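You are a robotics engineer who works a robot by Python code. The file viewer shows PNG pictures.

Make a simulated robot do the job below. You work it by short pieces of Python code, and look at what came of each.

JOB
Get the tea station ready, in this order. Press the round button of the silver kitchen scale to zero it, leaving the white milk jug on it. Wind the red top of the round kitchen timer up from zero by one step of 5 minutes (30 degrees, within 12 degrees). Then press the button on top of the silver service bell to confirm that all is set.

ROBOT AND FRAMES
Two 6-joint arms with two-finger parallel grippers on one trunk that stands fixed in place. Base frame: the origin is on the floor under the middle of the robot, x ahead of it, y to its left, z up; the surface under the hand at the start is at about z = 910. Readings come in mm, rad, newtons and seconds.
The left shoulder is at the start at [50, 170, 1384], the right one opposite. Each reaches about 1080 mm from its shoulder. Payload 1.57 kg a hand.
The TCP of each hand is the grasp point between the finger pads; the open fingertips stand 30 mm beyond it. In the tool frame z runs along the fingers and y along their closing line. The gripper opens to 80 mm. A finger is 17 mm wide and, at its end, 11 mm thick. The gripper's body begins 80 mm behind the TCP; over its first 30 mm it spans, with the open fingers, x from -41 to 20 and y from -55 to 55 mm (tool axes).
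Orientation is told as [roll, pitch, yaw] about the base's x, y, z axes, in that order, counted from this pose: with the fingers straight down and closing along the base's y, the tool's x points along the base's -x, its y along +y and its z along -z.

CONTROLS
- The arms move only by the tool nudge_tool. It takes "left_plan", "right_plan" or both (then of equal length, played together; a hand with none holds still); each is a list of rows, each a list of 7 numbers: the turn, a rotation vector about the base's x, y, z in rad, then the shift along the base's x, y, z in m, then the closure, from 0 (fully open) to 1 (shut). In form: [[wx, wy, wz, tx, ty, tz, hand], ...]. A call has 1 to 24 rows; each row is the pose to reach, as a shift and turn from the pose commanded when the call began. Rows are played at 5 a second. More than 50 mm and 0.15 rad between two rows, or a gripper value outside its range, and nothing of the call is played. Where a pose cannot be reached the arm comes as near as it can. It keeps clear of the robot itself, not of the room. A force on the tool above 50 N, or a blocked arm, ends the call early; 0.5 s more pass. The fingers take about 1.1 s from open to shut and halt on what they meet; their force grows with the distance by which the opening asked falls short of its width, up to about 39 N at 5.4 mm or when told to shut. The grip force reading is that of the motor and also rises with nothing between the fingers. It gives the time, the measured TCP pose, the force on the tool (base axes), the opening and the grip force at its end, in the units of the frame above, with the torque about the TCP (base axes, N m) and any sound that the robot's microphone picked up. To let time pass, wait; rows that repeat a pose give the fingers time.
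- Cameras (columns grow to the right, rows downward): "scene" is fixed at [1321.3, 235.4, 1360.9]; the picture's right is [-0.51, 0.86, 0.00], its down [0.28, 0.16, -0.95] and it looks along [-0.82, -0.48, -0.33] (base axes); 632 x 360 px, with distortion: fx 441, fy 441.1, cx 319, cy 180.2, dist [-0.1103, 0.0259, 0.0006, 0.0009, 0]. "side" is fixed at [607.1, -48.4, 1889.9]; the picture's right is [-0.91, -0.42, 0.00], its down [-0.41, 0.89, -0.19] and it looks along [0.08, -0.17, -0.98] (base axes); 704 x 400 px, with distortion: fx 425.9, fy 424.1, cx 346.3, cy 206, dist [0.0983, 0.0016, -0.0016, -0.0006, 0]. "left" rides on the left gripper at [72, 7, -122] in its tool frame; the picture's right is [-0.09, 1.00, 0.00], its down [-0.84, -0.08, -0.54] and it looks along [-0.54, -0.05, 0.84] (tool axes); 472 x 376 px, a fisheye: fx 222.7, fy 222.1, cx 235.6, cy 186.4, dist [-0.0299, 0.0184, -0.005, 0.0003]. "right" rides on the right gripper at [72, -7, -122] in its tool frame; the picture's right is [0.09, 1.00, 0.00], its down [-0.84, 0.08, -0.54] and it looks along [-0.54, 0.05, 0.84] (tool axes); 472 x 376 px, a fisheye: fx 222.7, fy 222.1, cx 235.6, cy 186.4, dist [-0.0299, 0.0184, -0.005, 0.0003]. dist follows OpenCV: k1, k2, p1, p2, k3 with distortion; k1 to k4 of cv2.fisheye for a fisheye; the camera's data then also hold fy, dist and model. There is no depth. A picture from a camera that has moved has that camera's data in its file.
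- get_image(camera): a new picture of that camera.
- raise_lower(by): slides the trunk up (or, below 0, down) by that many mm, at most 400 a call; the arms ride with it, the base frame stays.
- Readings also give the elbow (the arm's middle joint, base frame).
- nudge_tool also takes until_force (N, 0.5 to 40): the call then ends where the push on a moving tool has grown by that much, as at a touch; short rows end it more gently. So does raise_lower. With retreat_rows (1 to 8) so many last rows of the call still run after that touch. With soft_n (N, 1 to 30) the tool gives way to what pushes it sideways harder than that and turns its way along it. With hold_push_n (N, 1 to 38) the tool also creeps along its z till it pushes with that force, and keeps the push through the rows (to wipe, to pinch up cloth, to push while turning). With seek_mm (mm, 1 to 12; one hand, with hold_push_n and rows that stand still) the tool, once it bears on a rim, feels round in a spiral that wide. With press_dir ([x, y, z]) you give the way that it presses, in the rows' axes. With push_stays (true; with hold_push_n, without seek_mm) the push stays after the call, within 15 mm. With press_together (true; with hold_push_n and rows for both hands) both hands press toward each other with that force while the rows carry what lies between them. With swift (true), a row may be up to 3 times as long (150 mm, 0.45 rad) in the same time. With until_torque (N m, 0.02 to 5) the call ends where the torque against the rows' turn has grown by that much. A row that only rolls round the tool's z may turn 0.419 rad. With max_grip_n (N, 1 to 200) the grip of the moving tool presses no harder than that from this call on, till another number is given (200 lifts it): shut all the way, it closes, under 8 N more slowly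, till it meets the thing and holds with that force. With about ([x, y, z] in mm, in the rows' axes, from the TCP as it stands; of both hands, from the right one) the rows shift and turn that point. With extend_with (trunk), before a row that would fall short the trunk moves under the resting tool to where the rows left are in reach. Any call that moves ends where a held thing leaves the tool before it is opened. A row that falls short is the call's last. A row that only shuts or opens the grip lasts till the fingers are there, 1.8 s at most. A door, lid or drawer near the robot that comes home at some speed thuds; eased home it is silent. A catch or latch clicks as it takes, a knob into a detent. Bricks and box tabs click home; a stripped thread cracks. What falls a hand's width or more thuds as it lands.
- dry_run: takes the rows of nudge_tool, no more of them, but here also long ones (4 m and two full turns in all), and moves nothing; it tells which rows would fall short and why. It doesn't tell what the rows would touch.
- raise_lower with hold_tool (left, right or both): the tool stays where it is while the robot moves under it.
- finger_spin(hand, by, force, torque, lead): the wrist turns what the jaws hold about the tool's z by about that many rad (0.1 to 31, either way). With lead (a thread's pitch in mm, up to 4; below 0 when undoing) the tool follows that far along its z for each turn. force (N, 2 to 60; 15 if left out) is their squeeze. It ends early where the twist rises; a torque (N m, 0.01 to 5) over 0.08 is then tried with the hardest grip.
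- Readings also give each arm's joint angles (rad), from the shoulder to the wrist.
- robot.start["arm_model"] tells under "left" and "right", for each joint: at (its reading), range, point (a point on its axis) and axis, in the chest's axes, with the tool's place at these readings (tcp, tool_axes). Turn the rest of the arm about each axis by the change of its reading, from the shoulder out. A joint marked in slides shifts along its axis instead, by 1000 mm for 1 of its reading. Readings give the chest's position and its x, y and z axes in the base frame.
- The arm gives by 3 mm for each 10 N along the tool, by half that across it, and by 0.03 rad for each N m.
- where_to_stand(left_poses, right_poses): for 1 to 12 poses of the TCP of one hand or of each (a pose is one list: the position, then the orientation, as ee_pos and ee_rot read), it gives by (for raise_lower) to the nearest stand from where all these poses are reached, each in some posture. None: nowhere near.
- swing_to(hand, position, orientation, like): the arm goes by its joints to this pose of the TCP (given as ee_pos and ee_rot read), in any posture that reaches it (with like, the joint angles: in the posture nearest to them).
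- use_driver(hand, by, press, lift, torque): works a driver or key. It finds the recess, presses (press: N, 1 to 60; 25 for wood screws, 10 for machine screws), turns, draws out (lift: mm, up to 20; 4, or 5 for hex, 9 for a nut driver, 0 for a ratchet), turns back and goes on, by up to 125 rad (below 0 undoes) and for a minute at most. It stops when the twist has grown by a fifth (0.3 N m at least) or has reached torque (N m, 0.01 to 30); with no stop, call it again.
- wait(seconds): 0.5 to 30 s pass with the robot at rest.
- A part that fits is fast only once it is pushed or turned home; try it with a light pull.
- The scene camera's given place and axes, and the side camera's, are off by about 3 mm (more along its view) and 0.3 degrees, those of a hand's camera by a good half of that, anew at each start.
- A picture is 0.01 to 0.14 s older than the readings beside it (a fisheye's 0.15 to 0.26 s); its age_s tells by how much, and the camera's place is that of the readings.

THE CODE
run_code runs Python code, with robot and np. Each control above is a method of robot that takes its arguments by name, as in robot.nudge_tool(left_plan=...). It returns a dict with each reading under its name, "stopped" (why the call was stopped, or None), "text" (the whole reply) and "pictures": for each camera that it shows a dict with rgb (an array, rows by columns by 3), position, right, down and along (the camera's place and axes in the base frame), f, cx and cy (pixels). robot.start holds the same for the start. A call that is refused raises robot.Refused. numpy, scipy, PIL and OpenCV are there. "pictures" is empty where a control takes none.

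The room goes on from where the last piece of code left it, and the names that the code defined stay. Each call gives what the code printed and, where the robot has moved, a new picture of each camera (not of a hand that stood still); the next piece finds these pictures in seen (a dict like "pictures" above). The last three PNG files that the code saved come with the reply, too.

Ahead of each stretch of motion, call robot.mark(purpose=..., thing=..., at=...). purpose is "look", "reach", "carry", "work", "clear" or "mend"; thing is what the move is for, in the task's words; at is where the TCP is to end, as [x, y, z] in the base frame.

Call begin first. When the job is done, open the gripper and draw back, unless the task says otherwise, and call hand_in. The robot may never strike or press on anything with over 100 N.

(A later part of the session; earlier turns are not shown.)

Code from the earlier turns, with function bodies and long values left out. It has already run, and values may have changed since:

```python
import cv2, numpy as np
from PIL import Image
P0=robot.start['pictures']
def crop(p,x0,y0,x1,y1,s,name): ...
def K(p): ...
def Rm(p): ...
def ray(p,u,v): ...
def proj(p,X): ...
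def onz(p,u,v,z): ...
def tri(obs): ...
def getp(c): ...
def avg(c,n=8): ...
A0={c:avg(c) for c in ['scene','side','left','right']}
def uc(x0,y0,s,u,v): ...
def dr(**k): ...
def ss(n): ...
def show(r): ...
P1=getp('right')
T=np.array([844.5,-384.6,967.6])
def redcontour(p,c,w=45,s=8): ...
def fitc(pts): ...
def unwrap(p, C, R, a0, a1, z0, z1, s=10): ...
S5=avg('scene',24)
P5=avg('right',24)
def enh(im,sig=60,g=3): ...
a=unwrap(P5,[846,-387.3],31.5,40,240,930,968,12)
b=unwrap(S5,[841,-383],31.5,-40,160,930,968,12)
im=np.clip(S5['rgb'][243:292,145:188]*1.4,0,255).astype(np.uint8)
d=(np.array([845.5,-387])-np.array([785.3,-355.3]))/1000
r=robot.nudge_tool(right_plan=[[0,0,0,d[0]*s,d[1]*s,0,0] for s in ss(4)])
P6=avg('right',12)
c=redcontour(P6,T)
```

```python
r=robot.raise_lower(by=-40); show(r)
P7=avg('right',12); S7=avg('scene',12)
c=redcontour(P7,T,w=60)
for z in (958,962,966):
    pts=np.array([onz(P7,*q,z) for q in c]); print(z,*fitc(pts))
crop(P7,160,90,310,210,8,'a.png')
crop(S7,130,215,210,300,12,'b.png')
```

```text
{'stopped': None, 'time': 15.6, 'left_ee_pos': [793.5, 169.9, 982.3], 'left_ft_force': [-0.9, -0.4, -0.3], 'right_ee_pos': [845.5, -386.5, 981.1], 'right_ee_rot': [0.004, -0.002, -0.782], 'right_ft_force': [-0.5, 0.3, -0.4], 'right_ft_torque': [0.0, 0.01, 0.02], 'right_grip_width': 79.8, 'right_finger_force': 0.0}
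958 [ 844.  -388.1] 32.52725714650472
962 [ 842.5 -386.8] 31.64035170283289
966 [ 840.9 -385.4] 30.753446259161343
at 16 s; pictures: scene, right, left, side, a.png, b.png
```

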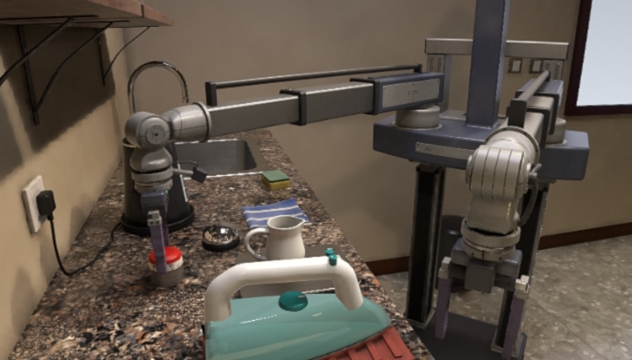

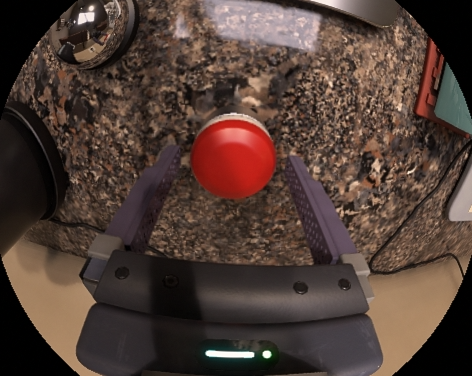

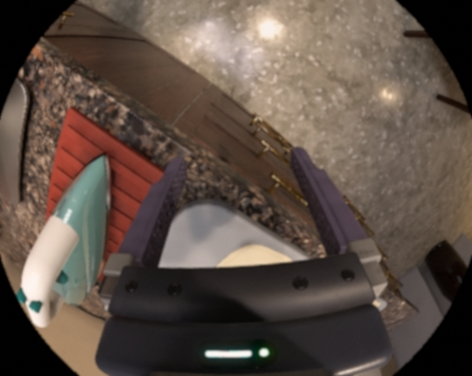

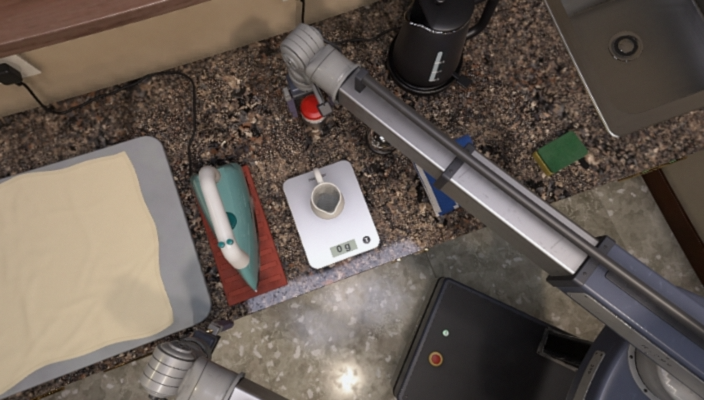

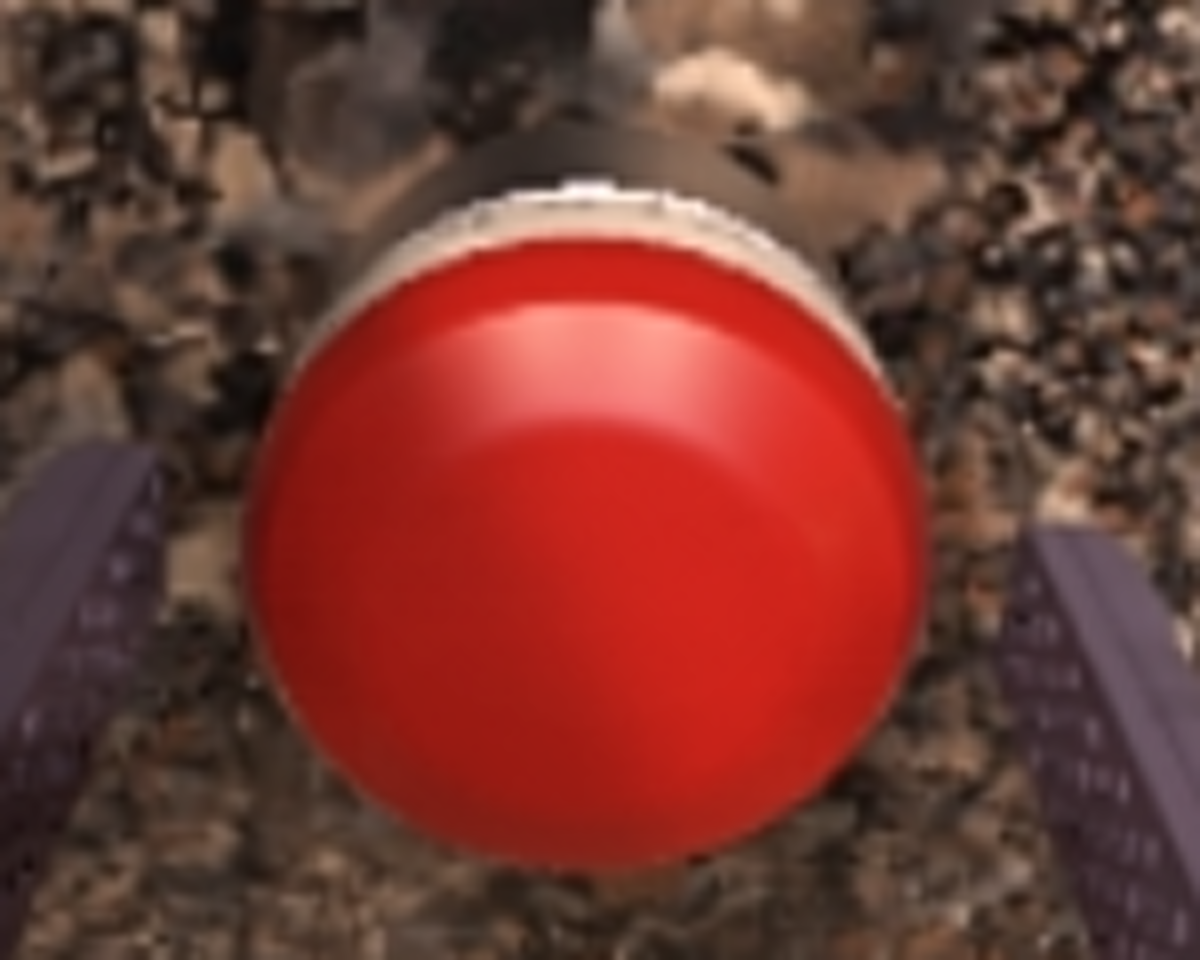

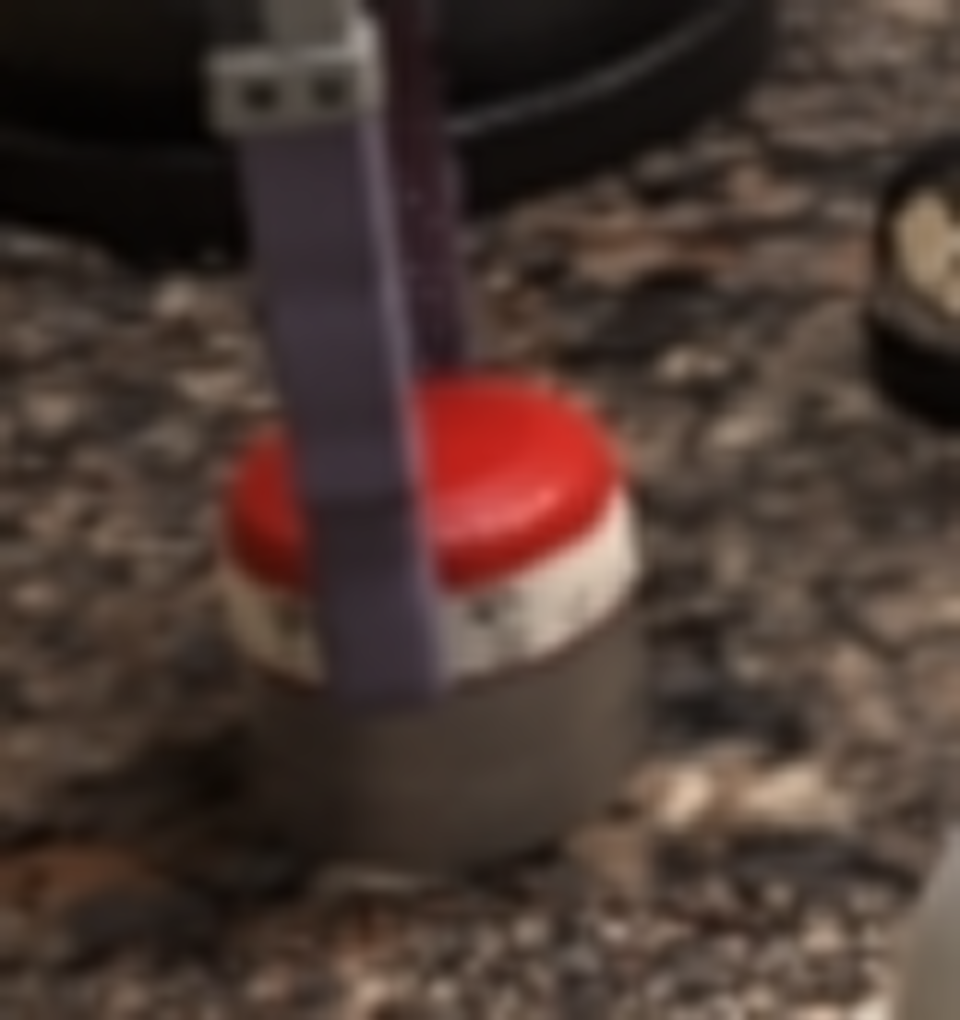

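```python
robot.mark(purpose='work',thing='red top of the round kitchen timer',at=[843,-386,980])
r=robot.nudge_tool(right_plan=[[0,0,0,-0.0022,0.0005,0,0.1],[0,0,0,-0.0022,0.0005,0,1]],max_grip_n=30); print(r['text'])
r=robot.raise_lower(by=-5,until_force=9); print(r['text'])
P8=avg('right',12); S8=avg('scene',12)
crop(P8,160,90,310,210,8,'a.png')
crop(S8,130,215,210,300,12,'b.png')
c=redcontour(P8,T,w=60)
for z in (958,962,966):
    pts=np.array([onz(P8,*q,z) for q in c]); print(z,*fitc(pts))
```

```text
time: 16.7
left_ee_pos: [793.1, 170.0, 981.8]
left_ee_rot: [0.001, 0.002, -0.001]
left_ft_force: [0.1, 0.2, -0.1]
left_ft_torque: [-0.03, -0.01, 0.0]
left_grip_width: 79.8
left_finger_force: 0.2
left_joint angles: [0.0, 0.0, 0.157, 0.185, 0.0, -1.571, 0.0]
left_elbow: [689.1, 170.5, 1204.9]
right_ee_pos: [842.4, -385.6, 981.1]
right_ee_rot: [0.004, 0.0, -0.782]
right_ft_force: [1.4, -1.0, 0.1]
right_ft_torque: [-0.01, -0.06, 0.01]
right_grip_width: 60.4
right_finger_force: 26.3
right_joint angles: [0.267, 0.0, 0.218, 0.201, 0.003, -1.569, 0.517]
right_elbow: [746.0, -358.7, 1204.6]
right joints allow a turn about the tool's z of: [2.443, -3.491]
trunk travel left (down, up): [-708.0, 262.0]
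chest position: [1.8, -0.9, 1202.6]
chest axes: [[1.0, 0.0, -0.001], [0.0, 1.0, 0.0003], [0.001, -0.0003, 1.0]]
time: 17.6
left_ee_pos: [791.2, 169.8, 982.0]
left_ee_rot: [0.001, 0.001, -0.001]
left_ft_force: [0.5, 0.8, -0.6]
left_ft_torque: [0.0, -0.03, 0.01]
left_grip_width: 79.8
left_finger_force: 0.0
left_joint angles: [-0.002, 0.0, 0.157, 0.185, 0.0, -1.571, 0.002]
left_elbow: [695.0, 167.9, 1204.3]
right_ee_pos: [842.6, -385.6, 981.1]
right_ee_rot: [0.004, -0.002, -0.782]
right_ft_force: [0.4, -0.7, 9.3]
right_ft_torque: [0.02, -0.02, 0.0]
right_grip_width: 60.4
right_finger_force: 26.6
right_joint angles: [0.267, 0.0, 0.22, 0.201, 0.002, -1.567, 0.517]
right_elbow: [746.2, -361.7, 1203.7]
trunk travel left (down, up): [-708.0, 262.0]
chest position: [0.4, 0.6, 1201.6]
chest axes: [[1.0, 0.0, -0.0002], [0.0, 1.0, 0.0], [0.0002, 0.0, 1.0]]
stopped: the force on the tool changed by as much as was asked; the commanded pose is now the measured one
958 [ 843.6 -387.2] 31.964445538040582
962 [ 842.  -385.8] 31.083882300086152
966 [ 840.5 -384.5] 30.203319062136764
at 18 s; pictures: scene, right, side, a.png, b.png
```

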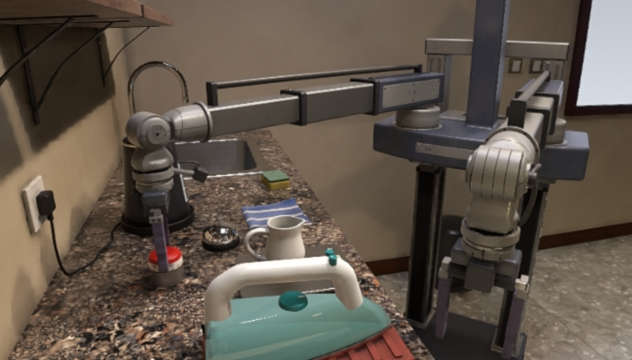

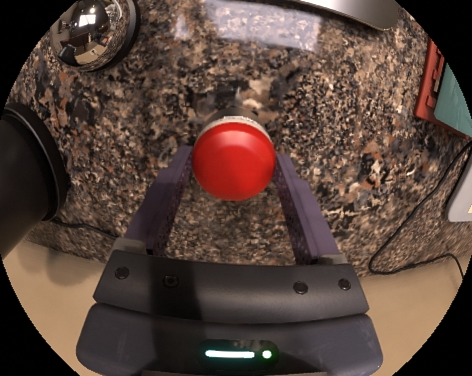

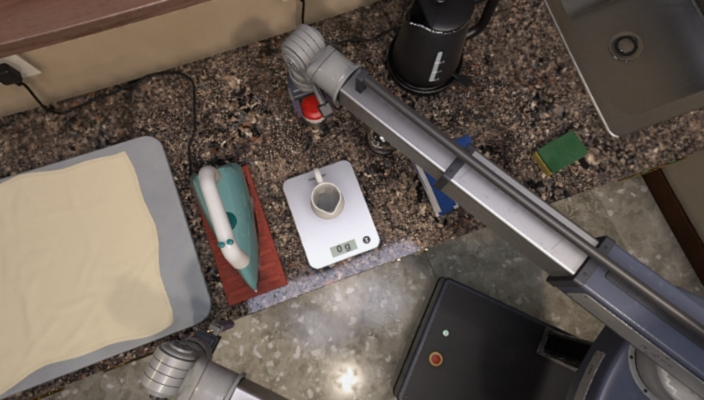

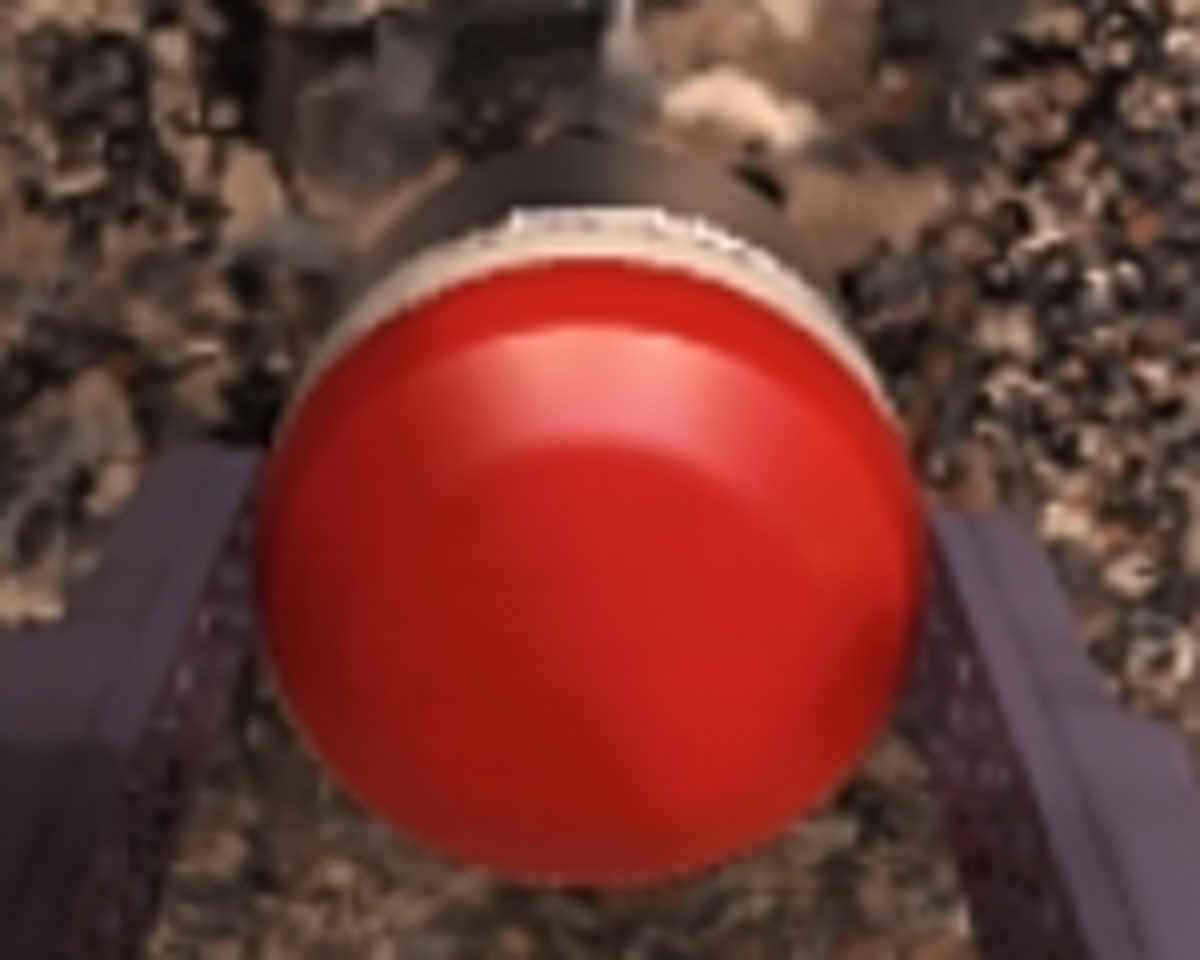

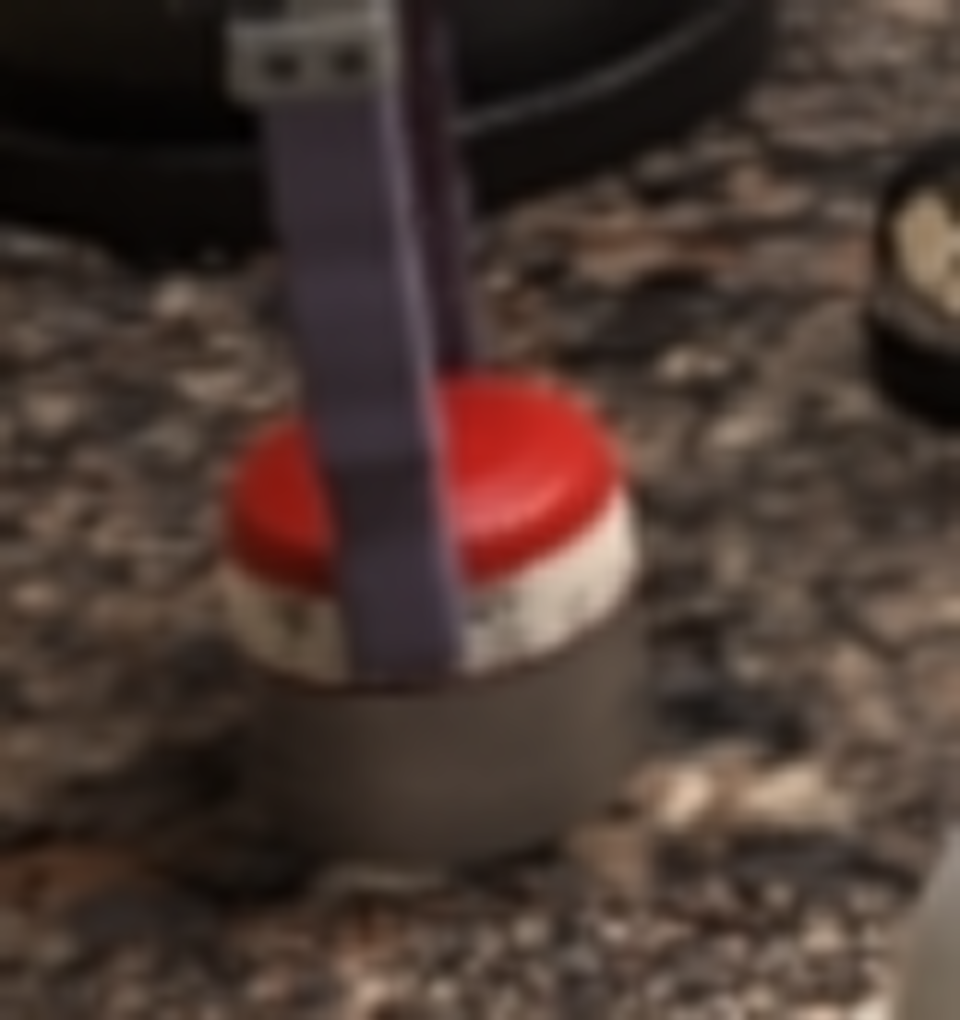

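```python
r=robot.nudge_tool(right_plan=[[0,0,-0.55*s,0,0,0,1] for s in ss(10)],until_torque=0.15); print(r['text'])
P9=avg('right',12); S9=avg('scene',12)
crop(P9,160,90,310,210,8,'a.png')
crop(S9,130,215,210,300,12,'b.png')
a=unwrap(S8,[841,-383],31.5,-40,160,925,968,10);b=unwrap(S9,[841,-383],31.5,-40,160,925,968,10)
Image.fromarray(np.vstack([a,b])).save('c.png')
```

```text
time: 19.9
left_ee_pos: [791.3, 169.8, 982.0]
left_ee_rot: [0.001, 0.002, -0.001]
left_ft_force: [0.2, -0.3, -0.4]
left_ft_torque: [0.02, 0.01, 0.0]
left_grip_width: 79.8
left_finger_force: 0.1
left_joint angles: [-0.002, 0.0, 0.157, 0.185, 0.0, -1.571, 0.002]
left_elbow: [695.0, 167.9, 1204.3]
right_ee_pos: [842.3, -385.8, 981.1]
right_ee_rot: [0.004, -0.002, -1.331]
right_ft_force: [-0.1, 0.5, 6.8]
right_ft_torque: [0.0, -0.05, 0.02]
right_grip_width: 60.4
right_finger_force: 26.2
right_joint angles: [0.265, 0.0, 0.218, 0.201, 0.0, -1.567, 1.065]
right_elbow: [745.2, -359.0, 1202.9]
right joints allow a turn about the tool's z of: [1.92, -4.014]
trunk travel left (down, up): [-708.0, 262.0]
chest position: [0.6, 0.5, 1201.7]
chest axes: [[1.0, 0.0, -0.0003], [0.0, 1.0, 0.0], [0.0003, 0.0, 1.0]]
at 20 s; pictures: scene, right, side, a.png, b.png, c.png
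```

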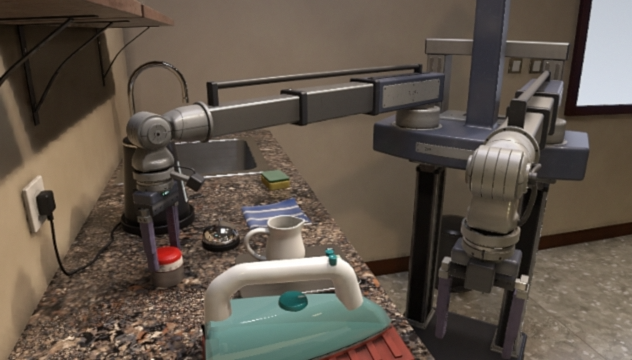

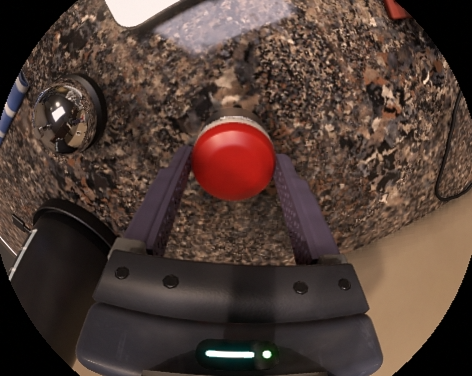

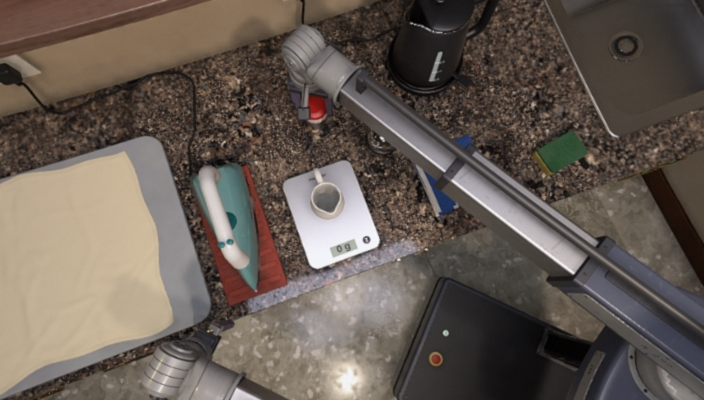

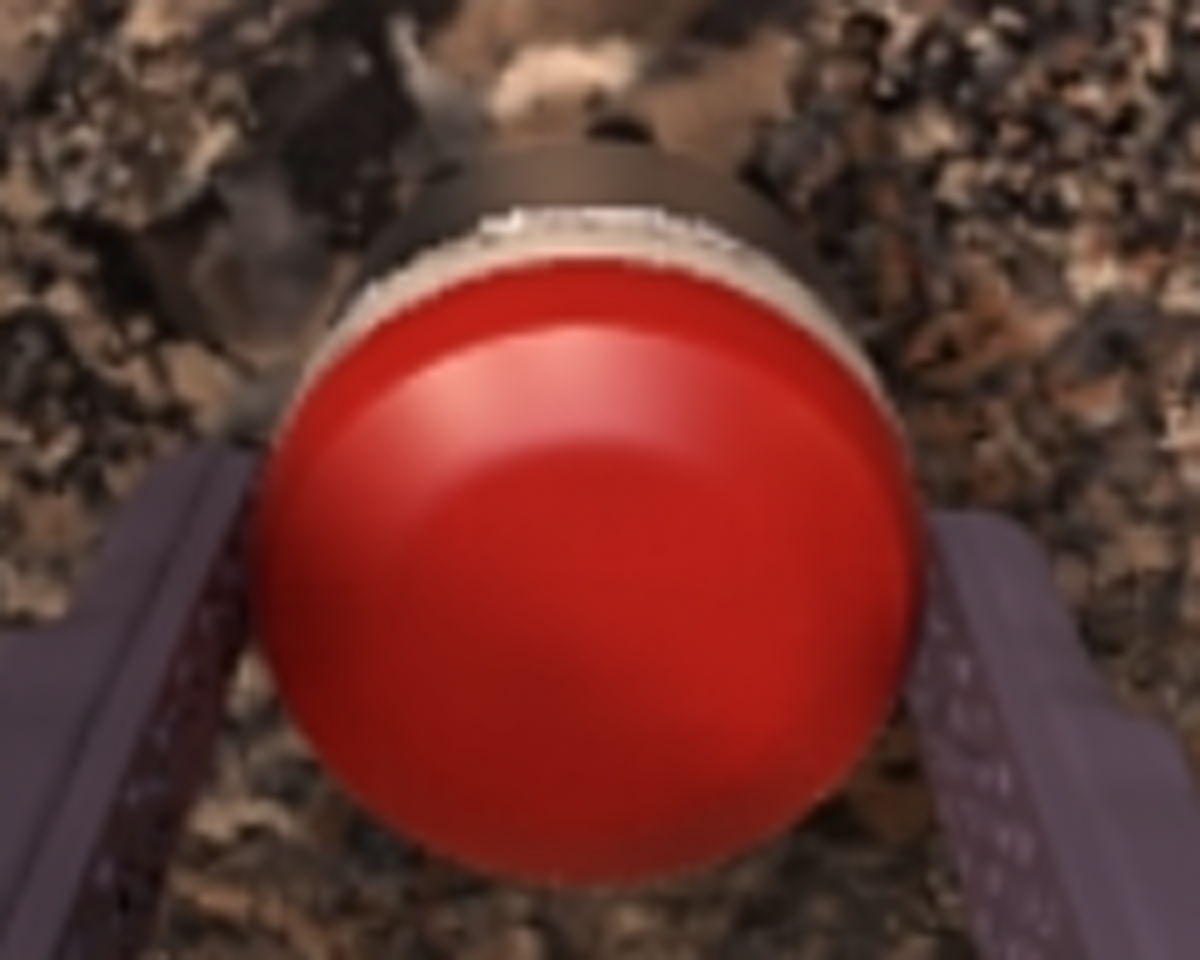

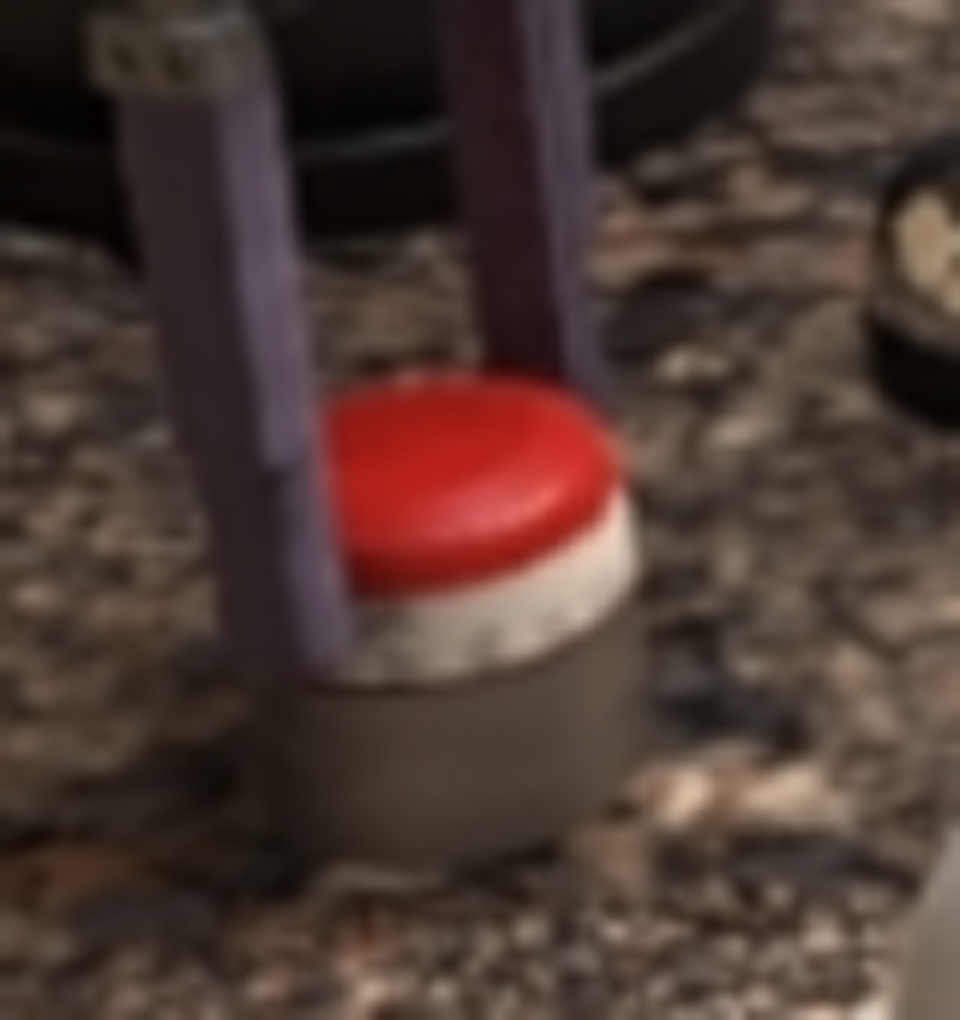

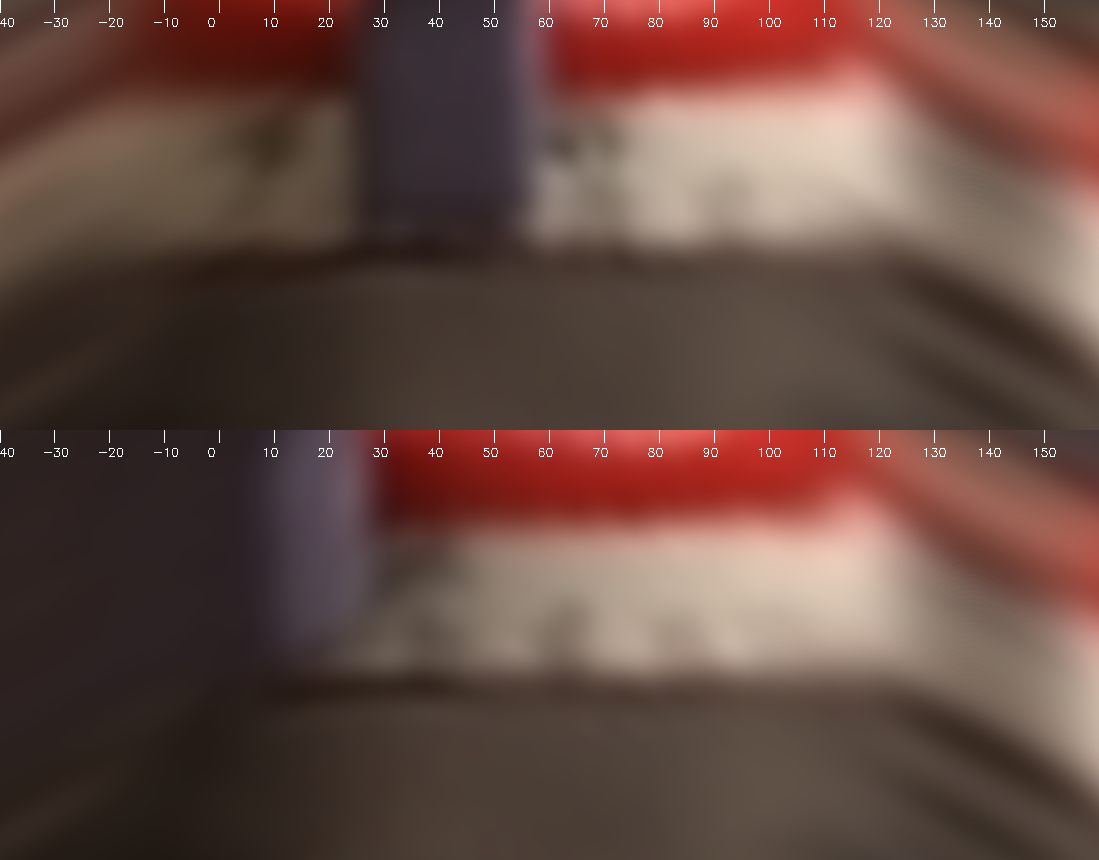

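```python
def zoom(p,x0,y0,x1,y1,s,g=1,it=cv2.INTER_NEAREST):
    return cv2.resize(np.clip(p['rgb'][y0:y1,x0:x1]*float(g),0,255).astype(np.uint8),None,fx=s,fy=s,interpolation=it)
Image.fromarray(np.vstack([zoom(p,200,102,270,132,18,1.2) for p in (P7,P8,P9)])).save('a.png')
q=robot.get_image(camera='right'); print(q.keys()); print(q['text'])
def st(p): 
    f=p['rgb'][262:292,146:188].astype(float); return cv2.resize(np.clip((f-25)*3.2,0,255).astype(np.uint8),None,fx=20,fy=20,interpolation=cv2.INTER_CUBIC)
Image.fromarray(np.vstack([st(S8),st(S9)])).save('b.png')
```

```text
dict_keys(['stopped', 'text', 'taken', 'pictures'])
taken
at 20 s; pictures: a.png, b.png
```

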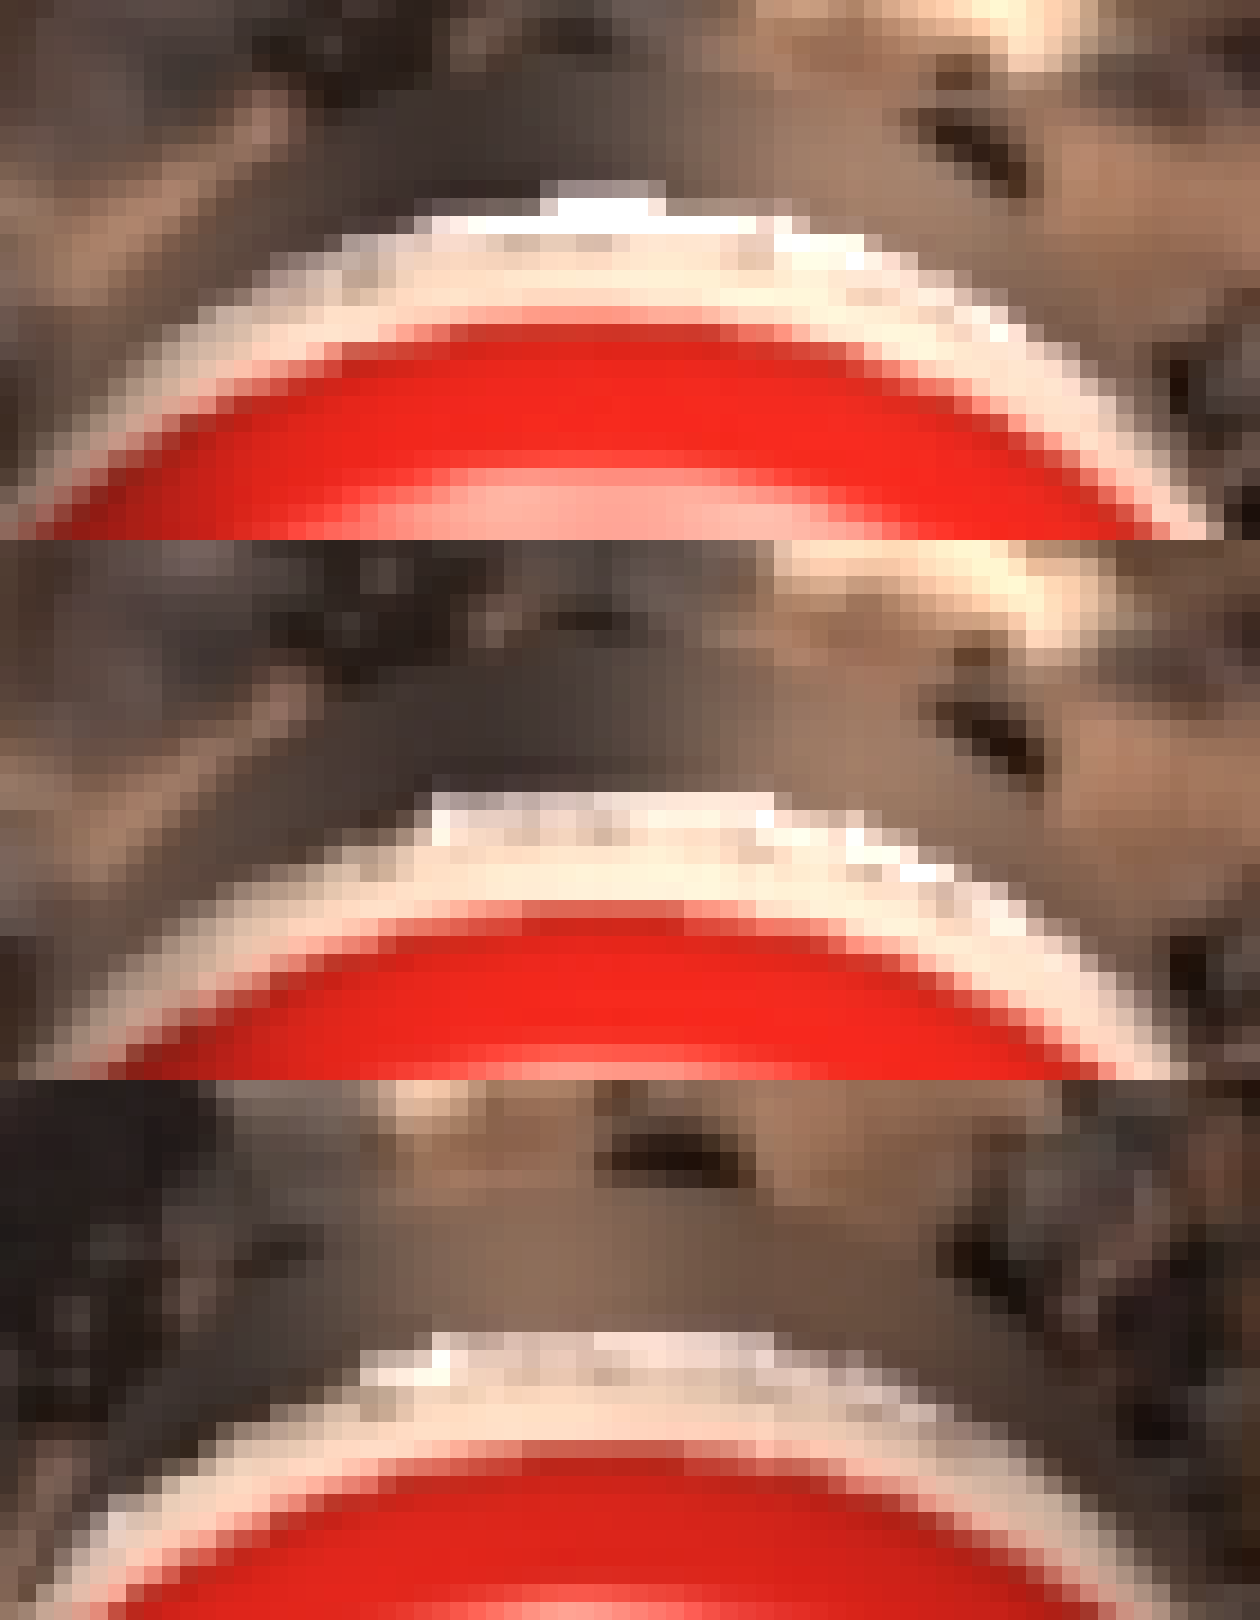

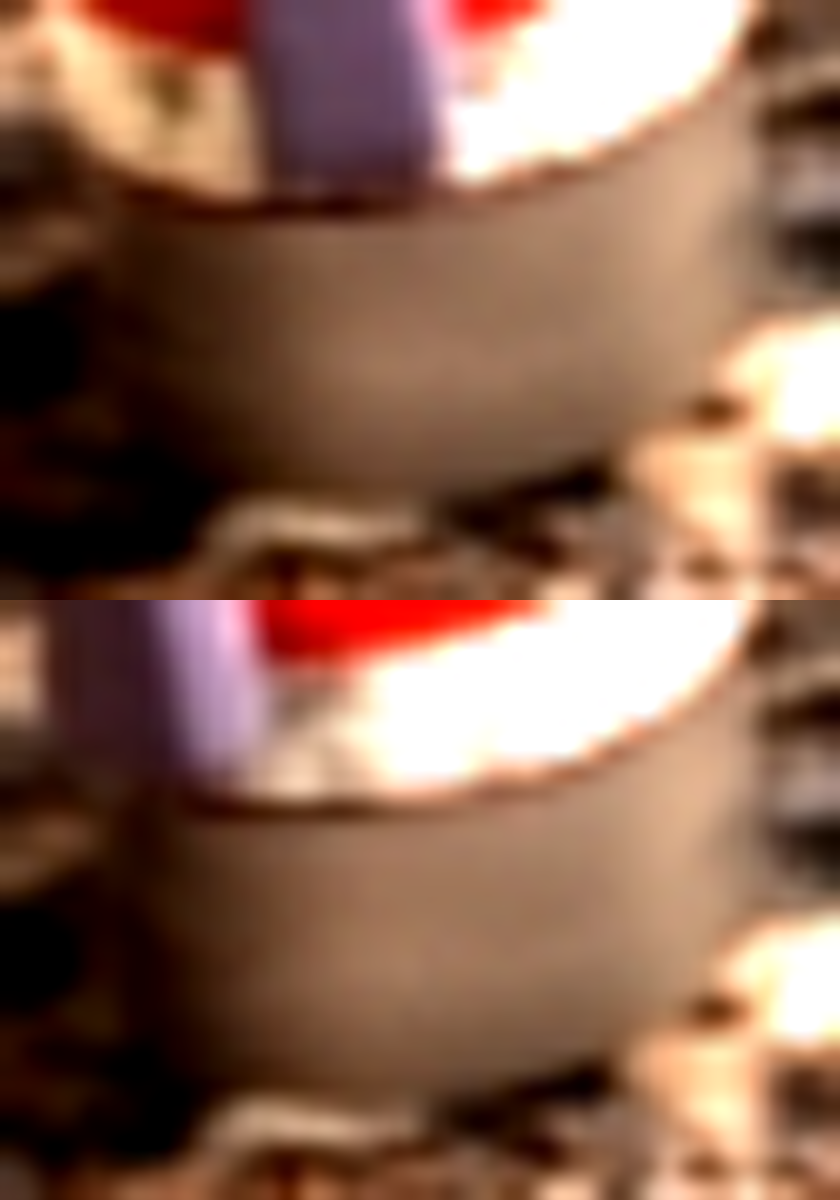

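```python
r=robot.wait(seconds=0.6); print(r['text'])
```

```text
time: 20.5
left_ee_pos: [791.3, 169.8, 982.0]
left_ee_rot: [0.001, 0.002, -0.001]
left_ft_force: [0.3, 0.1, -0.6]
left_mean force: [-0.19, 0.63, -0.2]
left_ft_torque: [0.02, -0.01, -0.02]
left_grip_width: 79.8
left_finger_force: 0.2
left_joint angles: [-0.002, 0.0, 0.157, 0.185, 0.0, -1.571, 0.002]
left_elbow: [695.0, 167.9, 1204.3]
right_ee_pos: [842.3, -385.8, 981.1]
right_ee_rot: [0.004, -0.002, -1.333]
right_ft_force: [-0.9, 0.1, 6.3]
right_mean force: [-1.03, 0.16, 6.62]
right_ft_torque: [-0.01, -0.02, 0.02]
right_grip_width: 60.4
right_finger_force: 26.6
right_joint angles: [0.265, 0.0, 0.218, 0.201, 0.0, -1.567, 1.065]
right_elbow: [745.2, -359.0, 1202.9]
trunk travel left (down, up): [-708.0, 262.0]
chest position: [0.5, 0.5, 1201.6]
chest axes: [[1.0, 0.0, -0.0003], [0.0, 1.0, 0.0], [0.0003, 0.0, 1.0]]
at 20 s; pictures: scene, side
```

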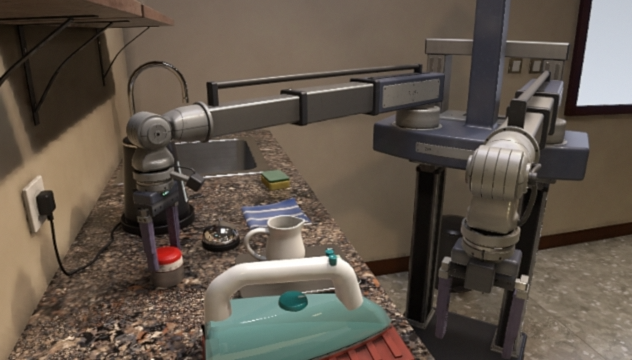

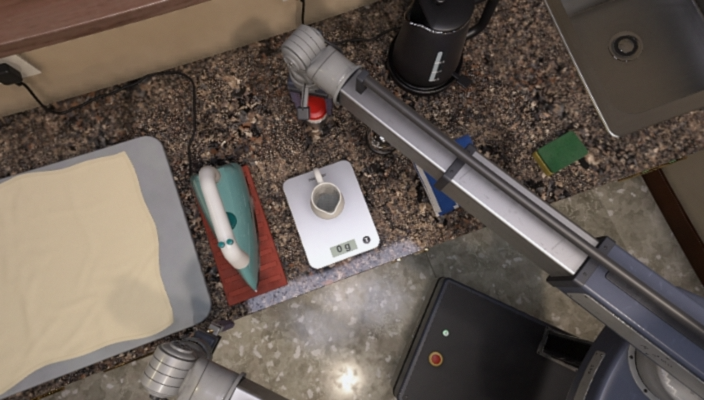

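```python
BL=np.array([673.1,-395.9,966.6])
tiles=[];offs=[]
for p in (P5,P6,P7,P9,P1,P0['right']):
    u,v=proj(p,BL-[0,0,20])[0]; x0,y0=max(0,int(u)-40),max(0,int(v)-40); offs.append((x0,y0))
    t=zoom(p,x0,y0,x0+80,y0+80,7,1.5,cv2.INTER_CUBIC)
    u,v=proj(p,BL)[0]; cv2.circle(t,(int((u-x0+.5)*7),int((v-y0+.5)*7)),3,(0,255,0),-1)
    tiles.append(t)
Image.fromarray(np.vstack([np.hstack(tiles[:3]),np.hstack(tiles[3:])])).save('a.png'); print(offs)
```

```text
[(84, 42), (65, 0), (44, 0), (16, 78), (126, 167), (208, 172)]
at 20 s; pictures: a.png
```

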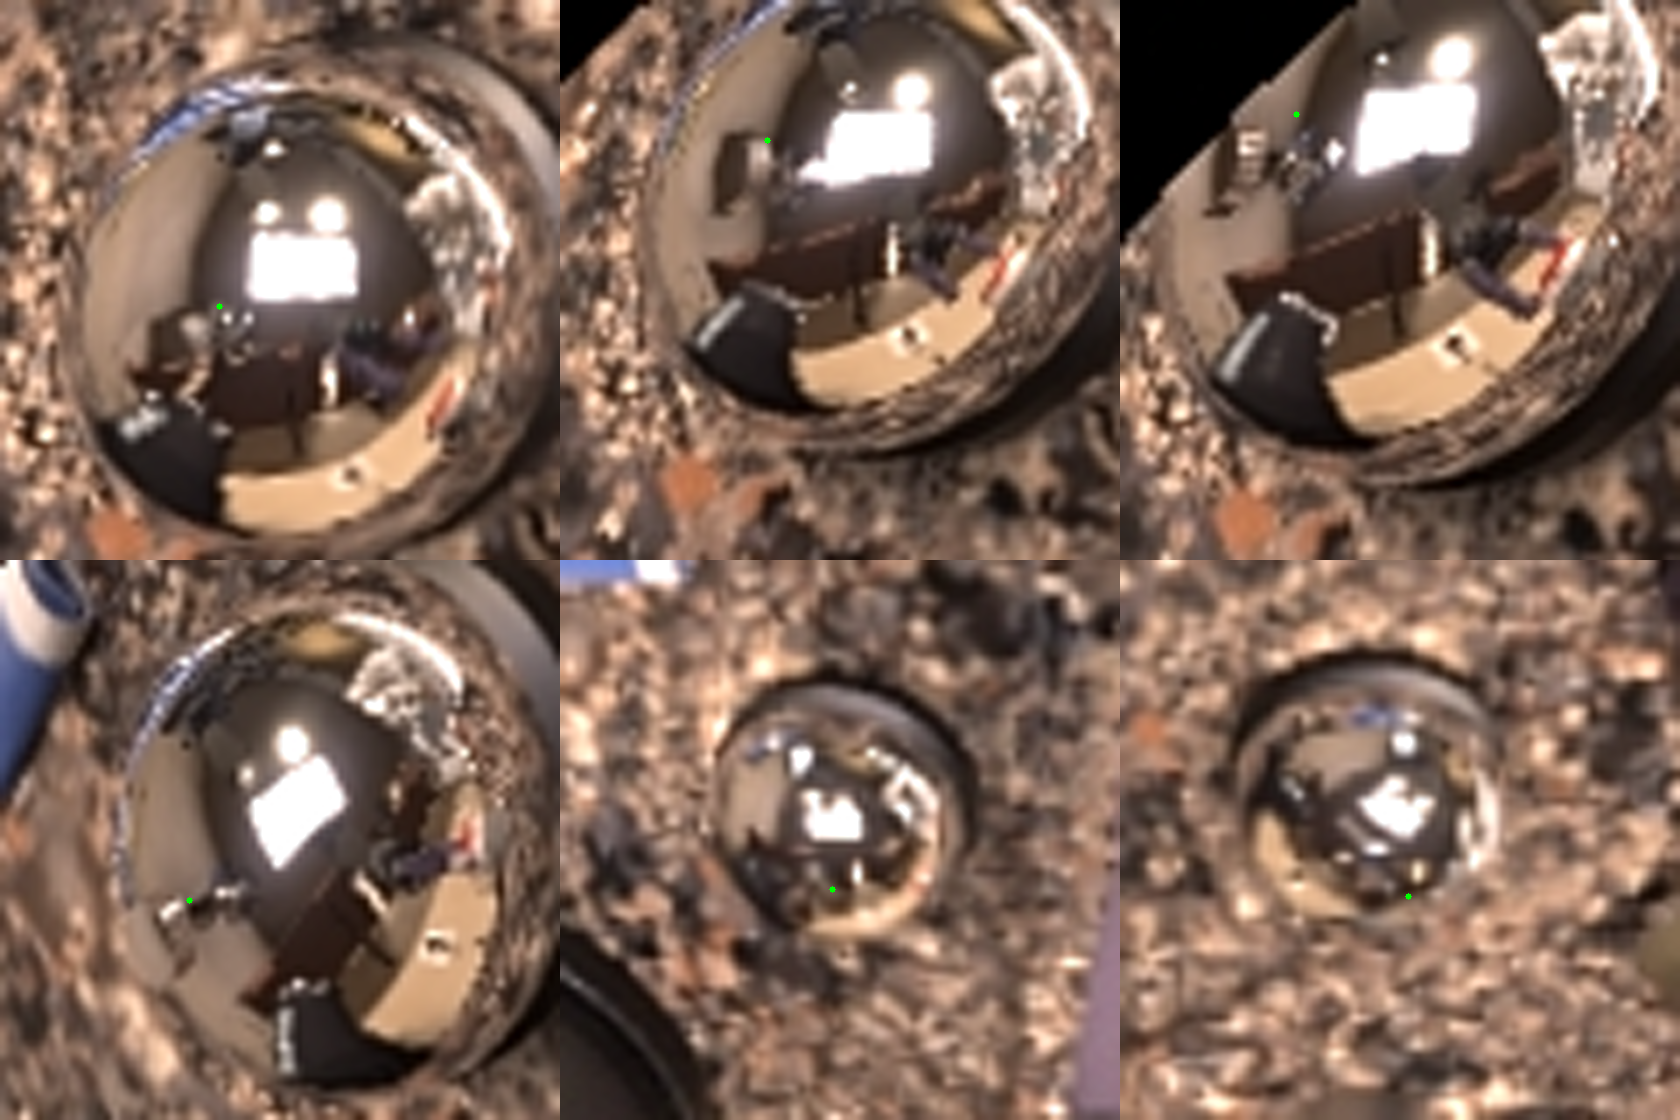

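```python
obs=[(P5,*uc(84,42,7,180,346)),(P6,*uc(65,0,7,743-560,168)),(P7,*uc(44,0,7,1240-1120,165)),(P9,*uc(16,78,7,170,930-560)),(P1,*uc(126,167,7,815-560,886-560))]
print(tri(obs))
BL,e=tri(obs+[(A0['scene'],*uc(140,205,10,800,150)),(A0['side'],*uc(290,85,10,950,432))]); print(BL,e)
robot.mark(purpose='clear',thing='red top of the round kitchen timer',at=[842,-386,1022])
r=robot.nudge_tool(right_plan=[[0,0,0,0,0,0,0]]); show(r)
r=robot.raise_lower(by=42); print(r['text'])
S10=avg('scene',16)
a=unwrap(S5,[841,-383],31.5,-40,160,925,968,10);b=unwrap(S10,[841,-383],31.5,-40,160,925,968,10)
Image.fromarray(np.vstack([a,b])).save('c.png')
```

```text
(array([ 670.7, -402.1,  966. ]), [2.2281091541989584, 1.7021010171330981, 2.2049051221347526, 2.2798067544306457, 1.841823005807465])
[ 671.9 -402.2  966.8] [1.251973255740599, 1.7006180029266746, 1.9010222371269183, 2.929078716150572, 3.1198219427344682, 4.092595131632527, 8.054383587510758]
{'stopped': None, 'time': 21.6, 'left_ee_pos': [793.4, 169.4, 980.8], 'left_ft_force': [0.3, 0.3, -0.3], 'right_ee_pos': [843.4, -384.8, 979.9], 'right_ee_rot': [0.002, -0.002, -1.333], 'right_ft_force': [-0.2, -0.2, 0.0], 'right_ft_torque': [-0.01, -0.01, -0.02], 'right_grip_width': 79.5, 'right_finger_force': 0.0}
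time: 22.8
left_ee_pos: [793.1, 169.8, 1022.2]
left_ee_rot: [0.001, 0.002, -0.001]
left_ft_force: [-0.1, 0.0, -0.5]
left_ft_torque: [0.01, -0.03, 0.01]
left_grip_width: 79.8
left_finger_force: 0.1
left_joint angles: [-0.002, 0.0, 0.157, 0.185, 0.0, -1.571, 0.002]
left_elbow: [690.3, 167.8, 1245.7]
right_ee_pos: [843.5, -385.1, 1023.2]
right_ee_rot: [0.002, -0.002, -1.333]
right_ft_force: [-0.7, 1.1, 0.5]
right_ft_torque: [0.02, 0.02, -0.01]
right_grip_width: 79.5
right_finger_force: 0.0
right_joint angles: [0.265, 0.0, 0.218, 0.201, 0.0, -1.567, 1.065]
right_elbow: [748.4, -360.4, 1244.9]
trunk travel left (down, up): [-750.0, 220.0]
chest position: [1.2, 0.1, 1243.1]
chest axes: [[1.0, 0.0, -0.0011], [0.0, 1.0, 0.0003], [0.0011, -0.0003, 1.0]]
at 23 s; pictures: scene, right, left, side, c.png
```

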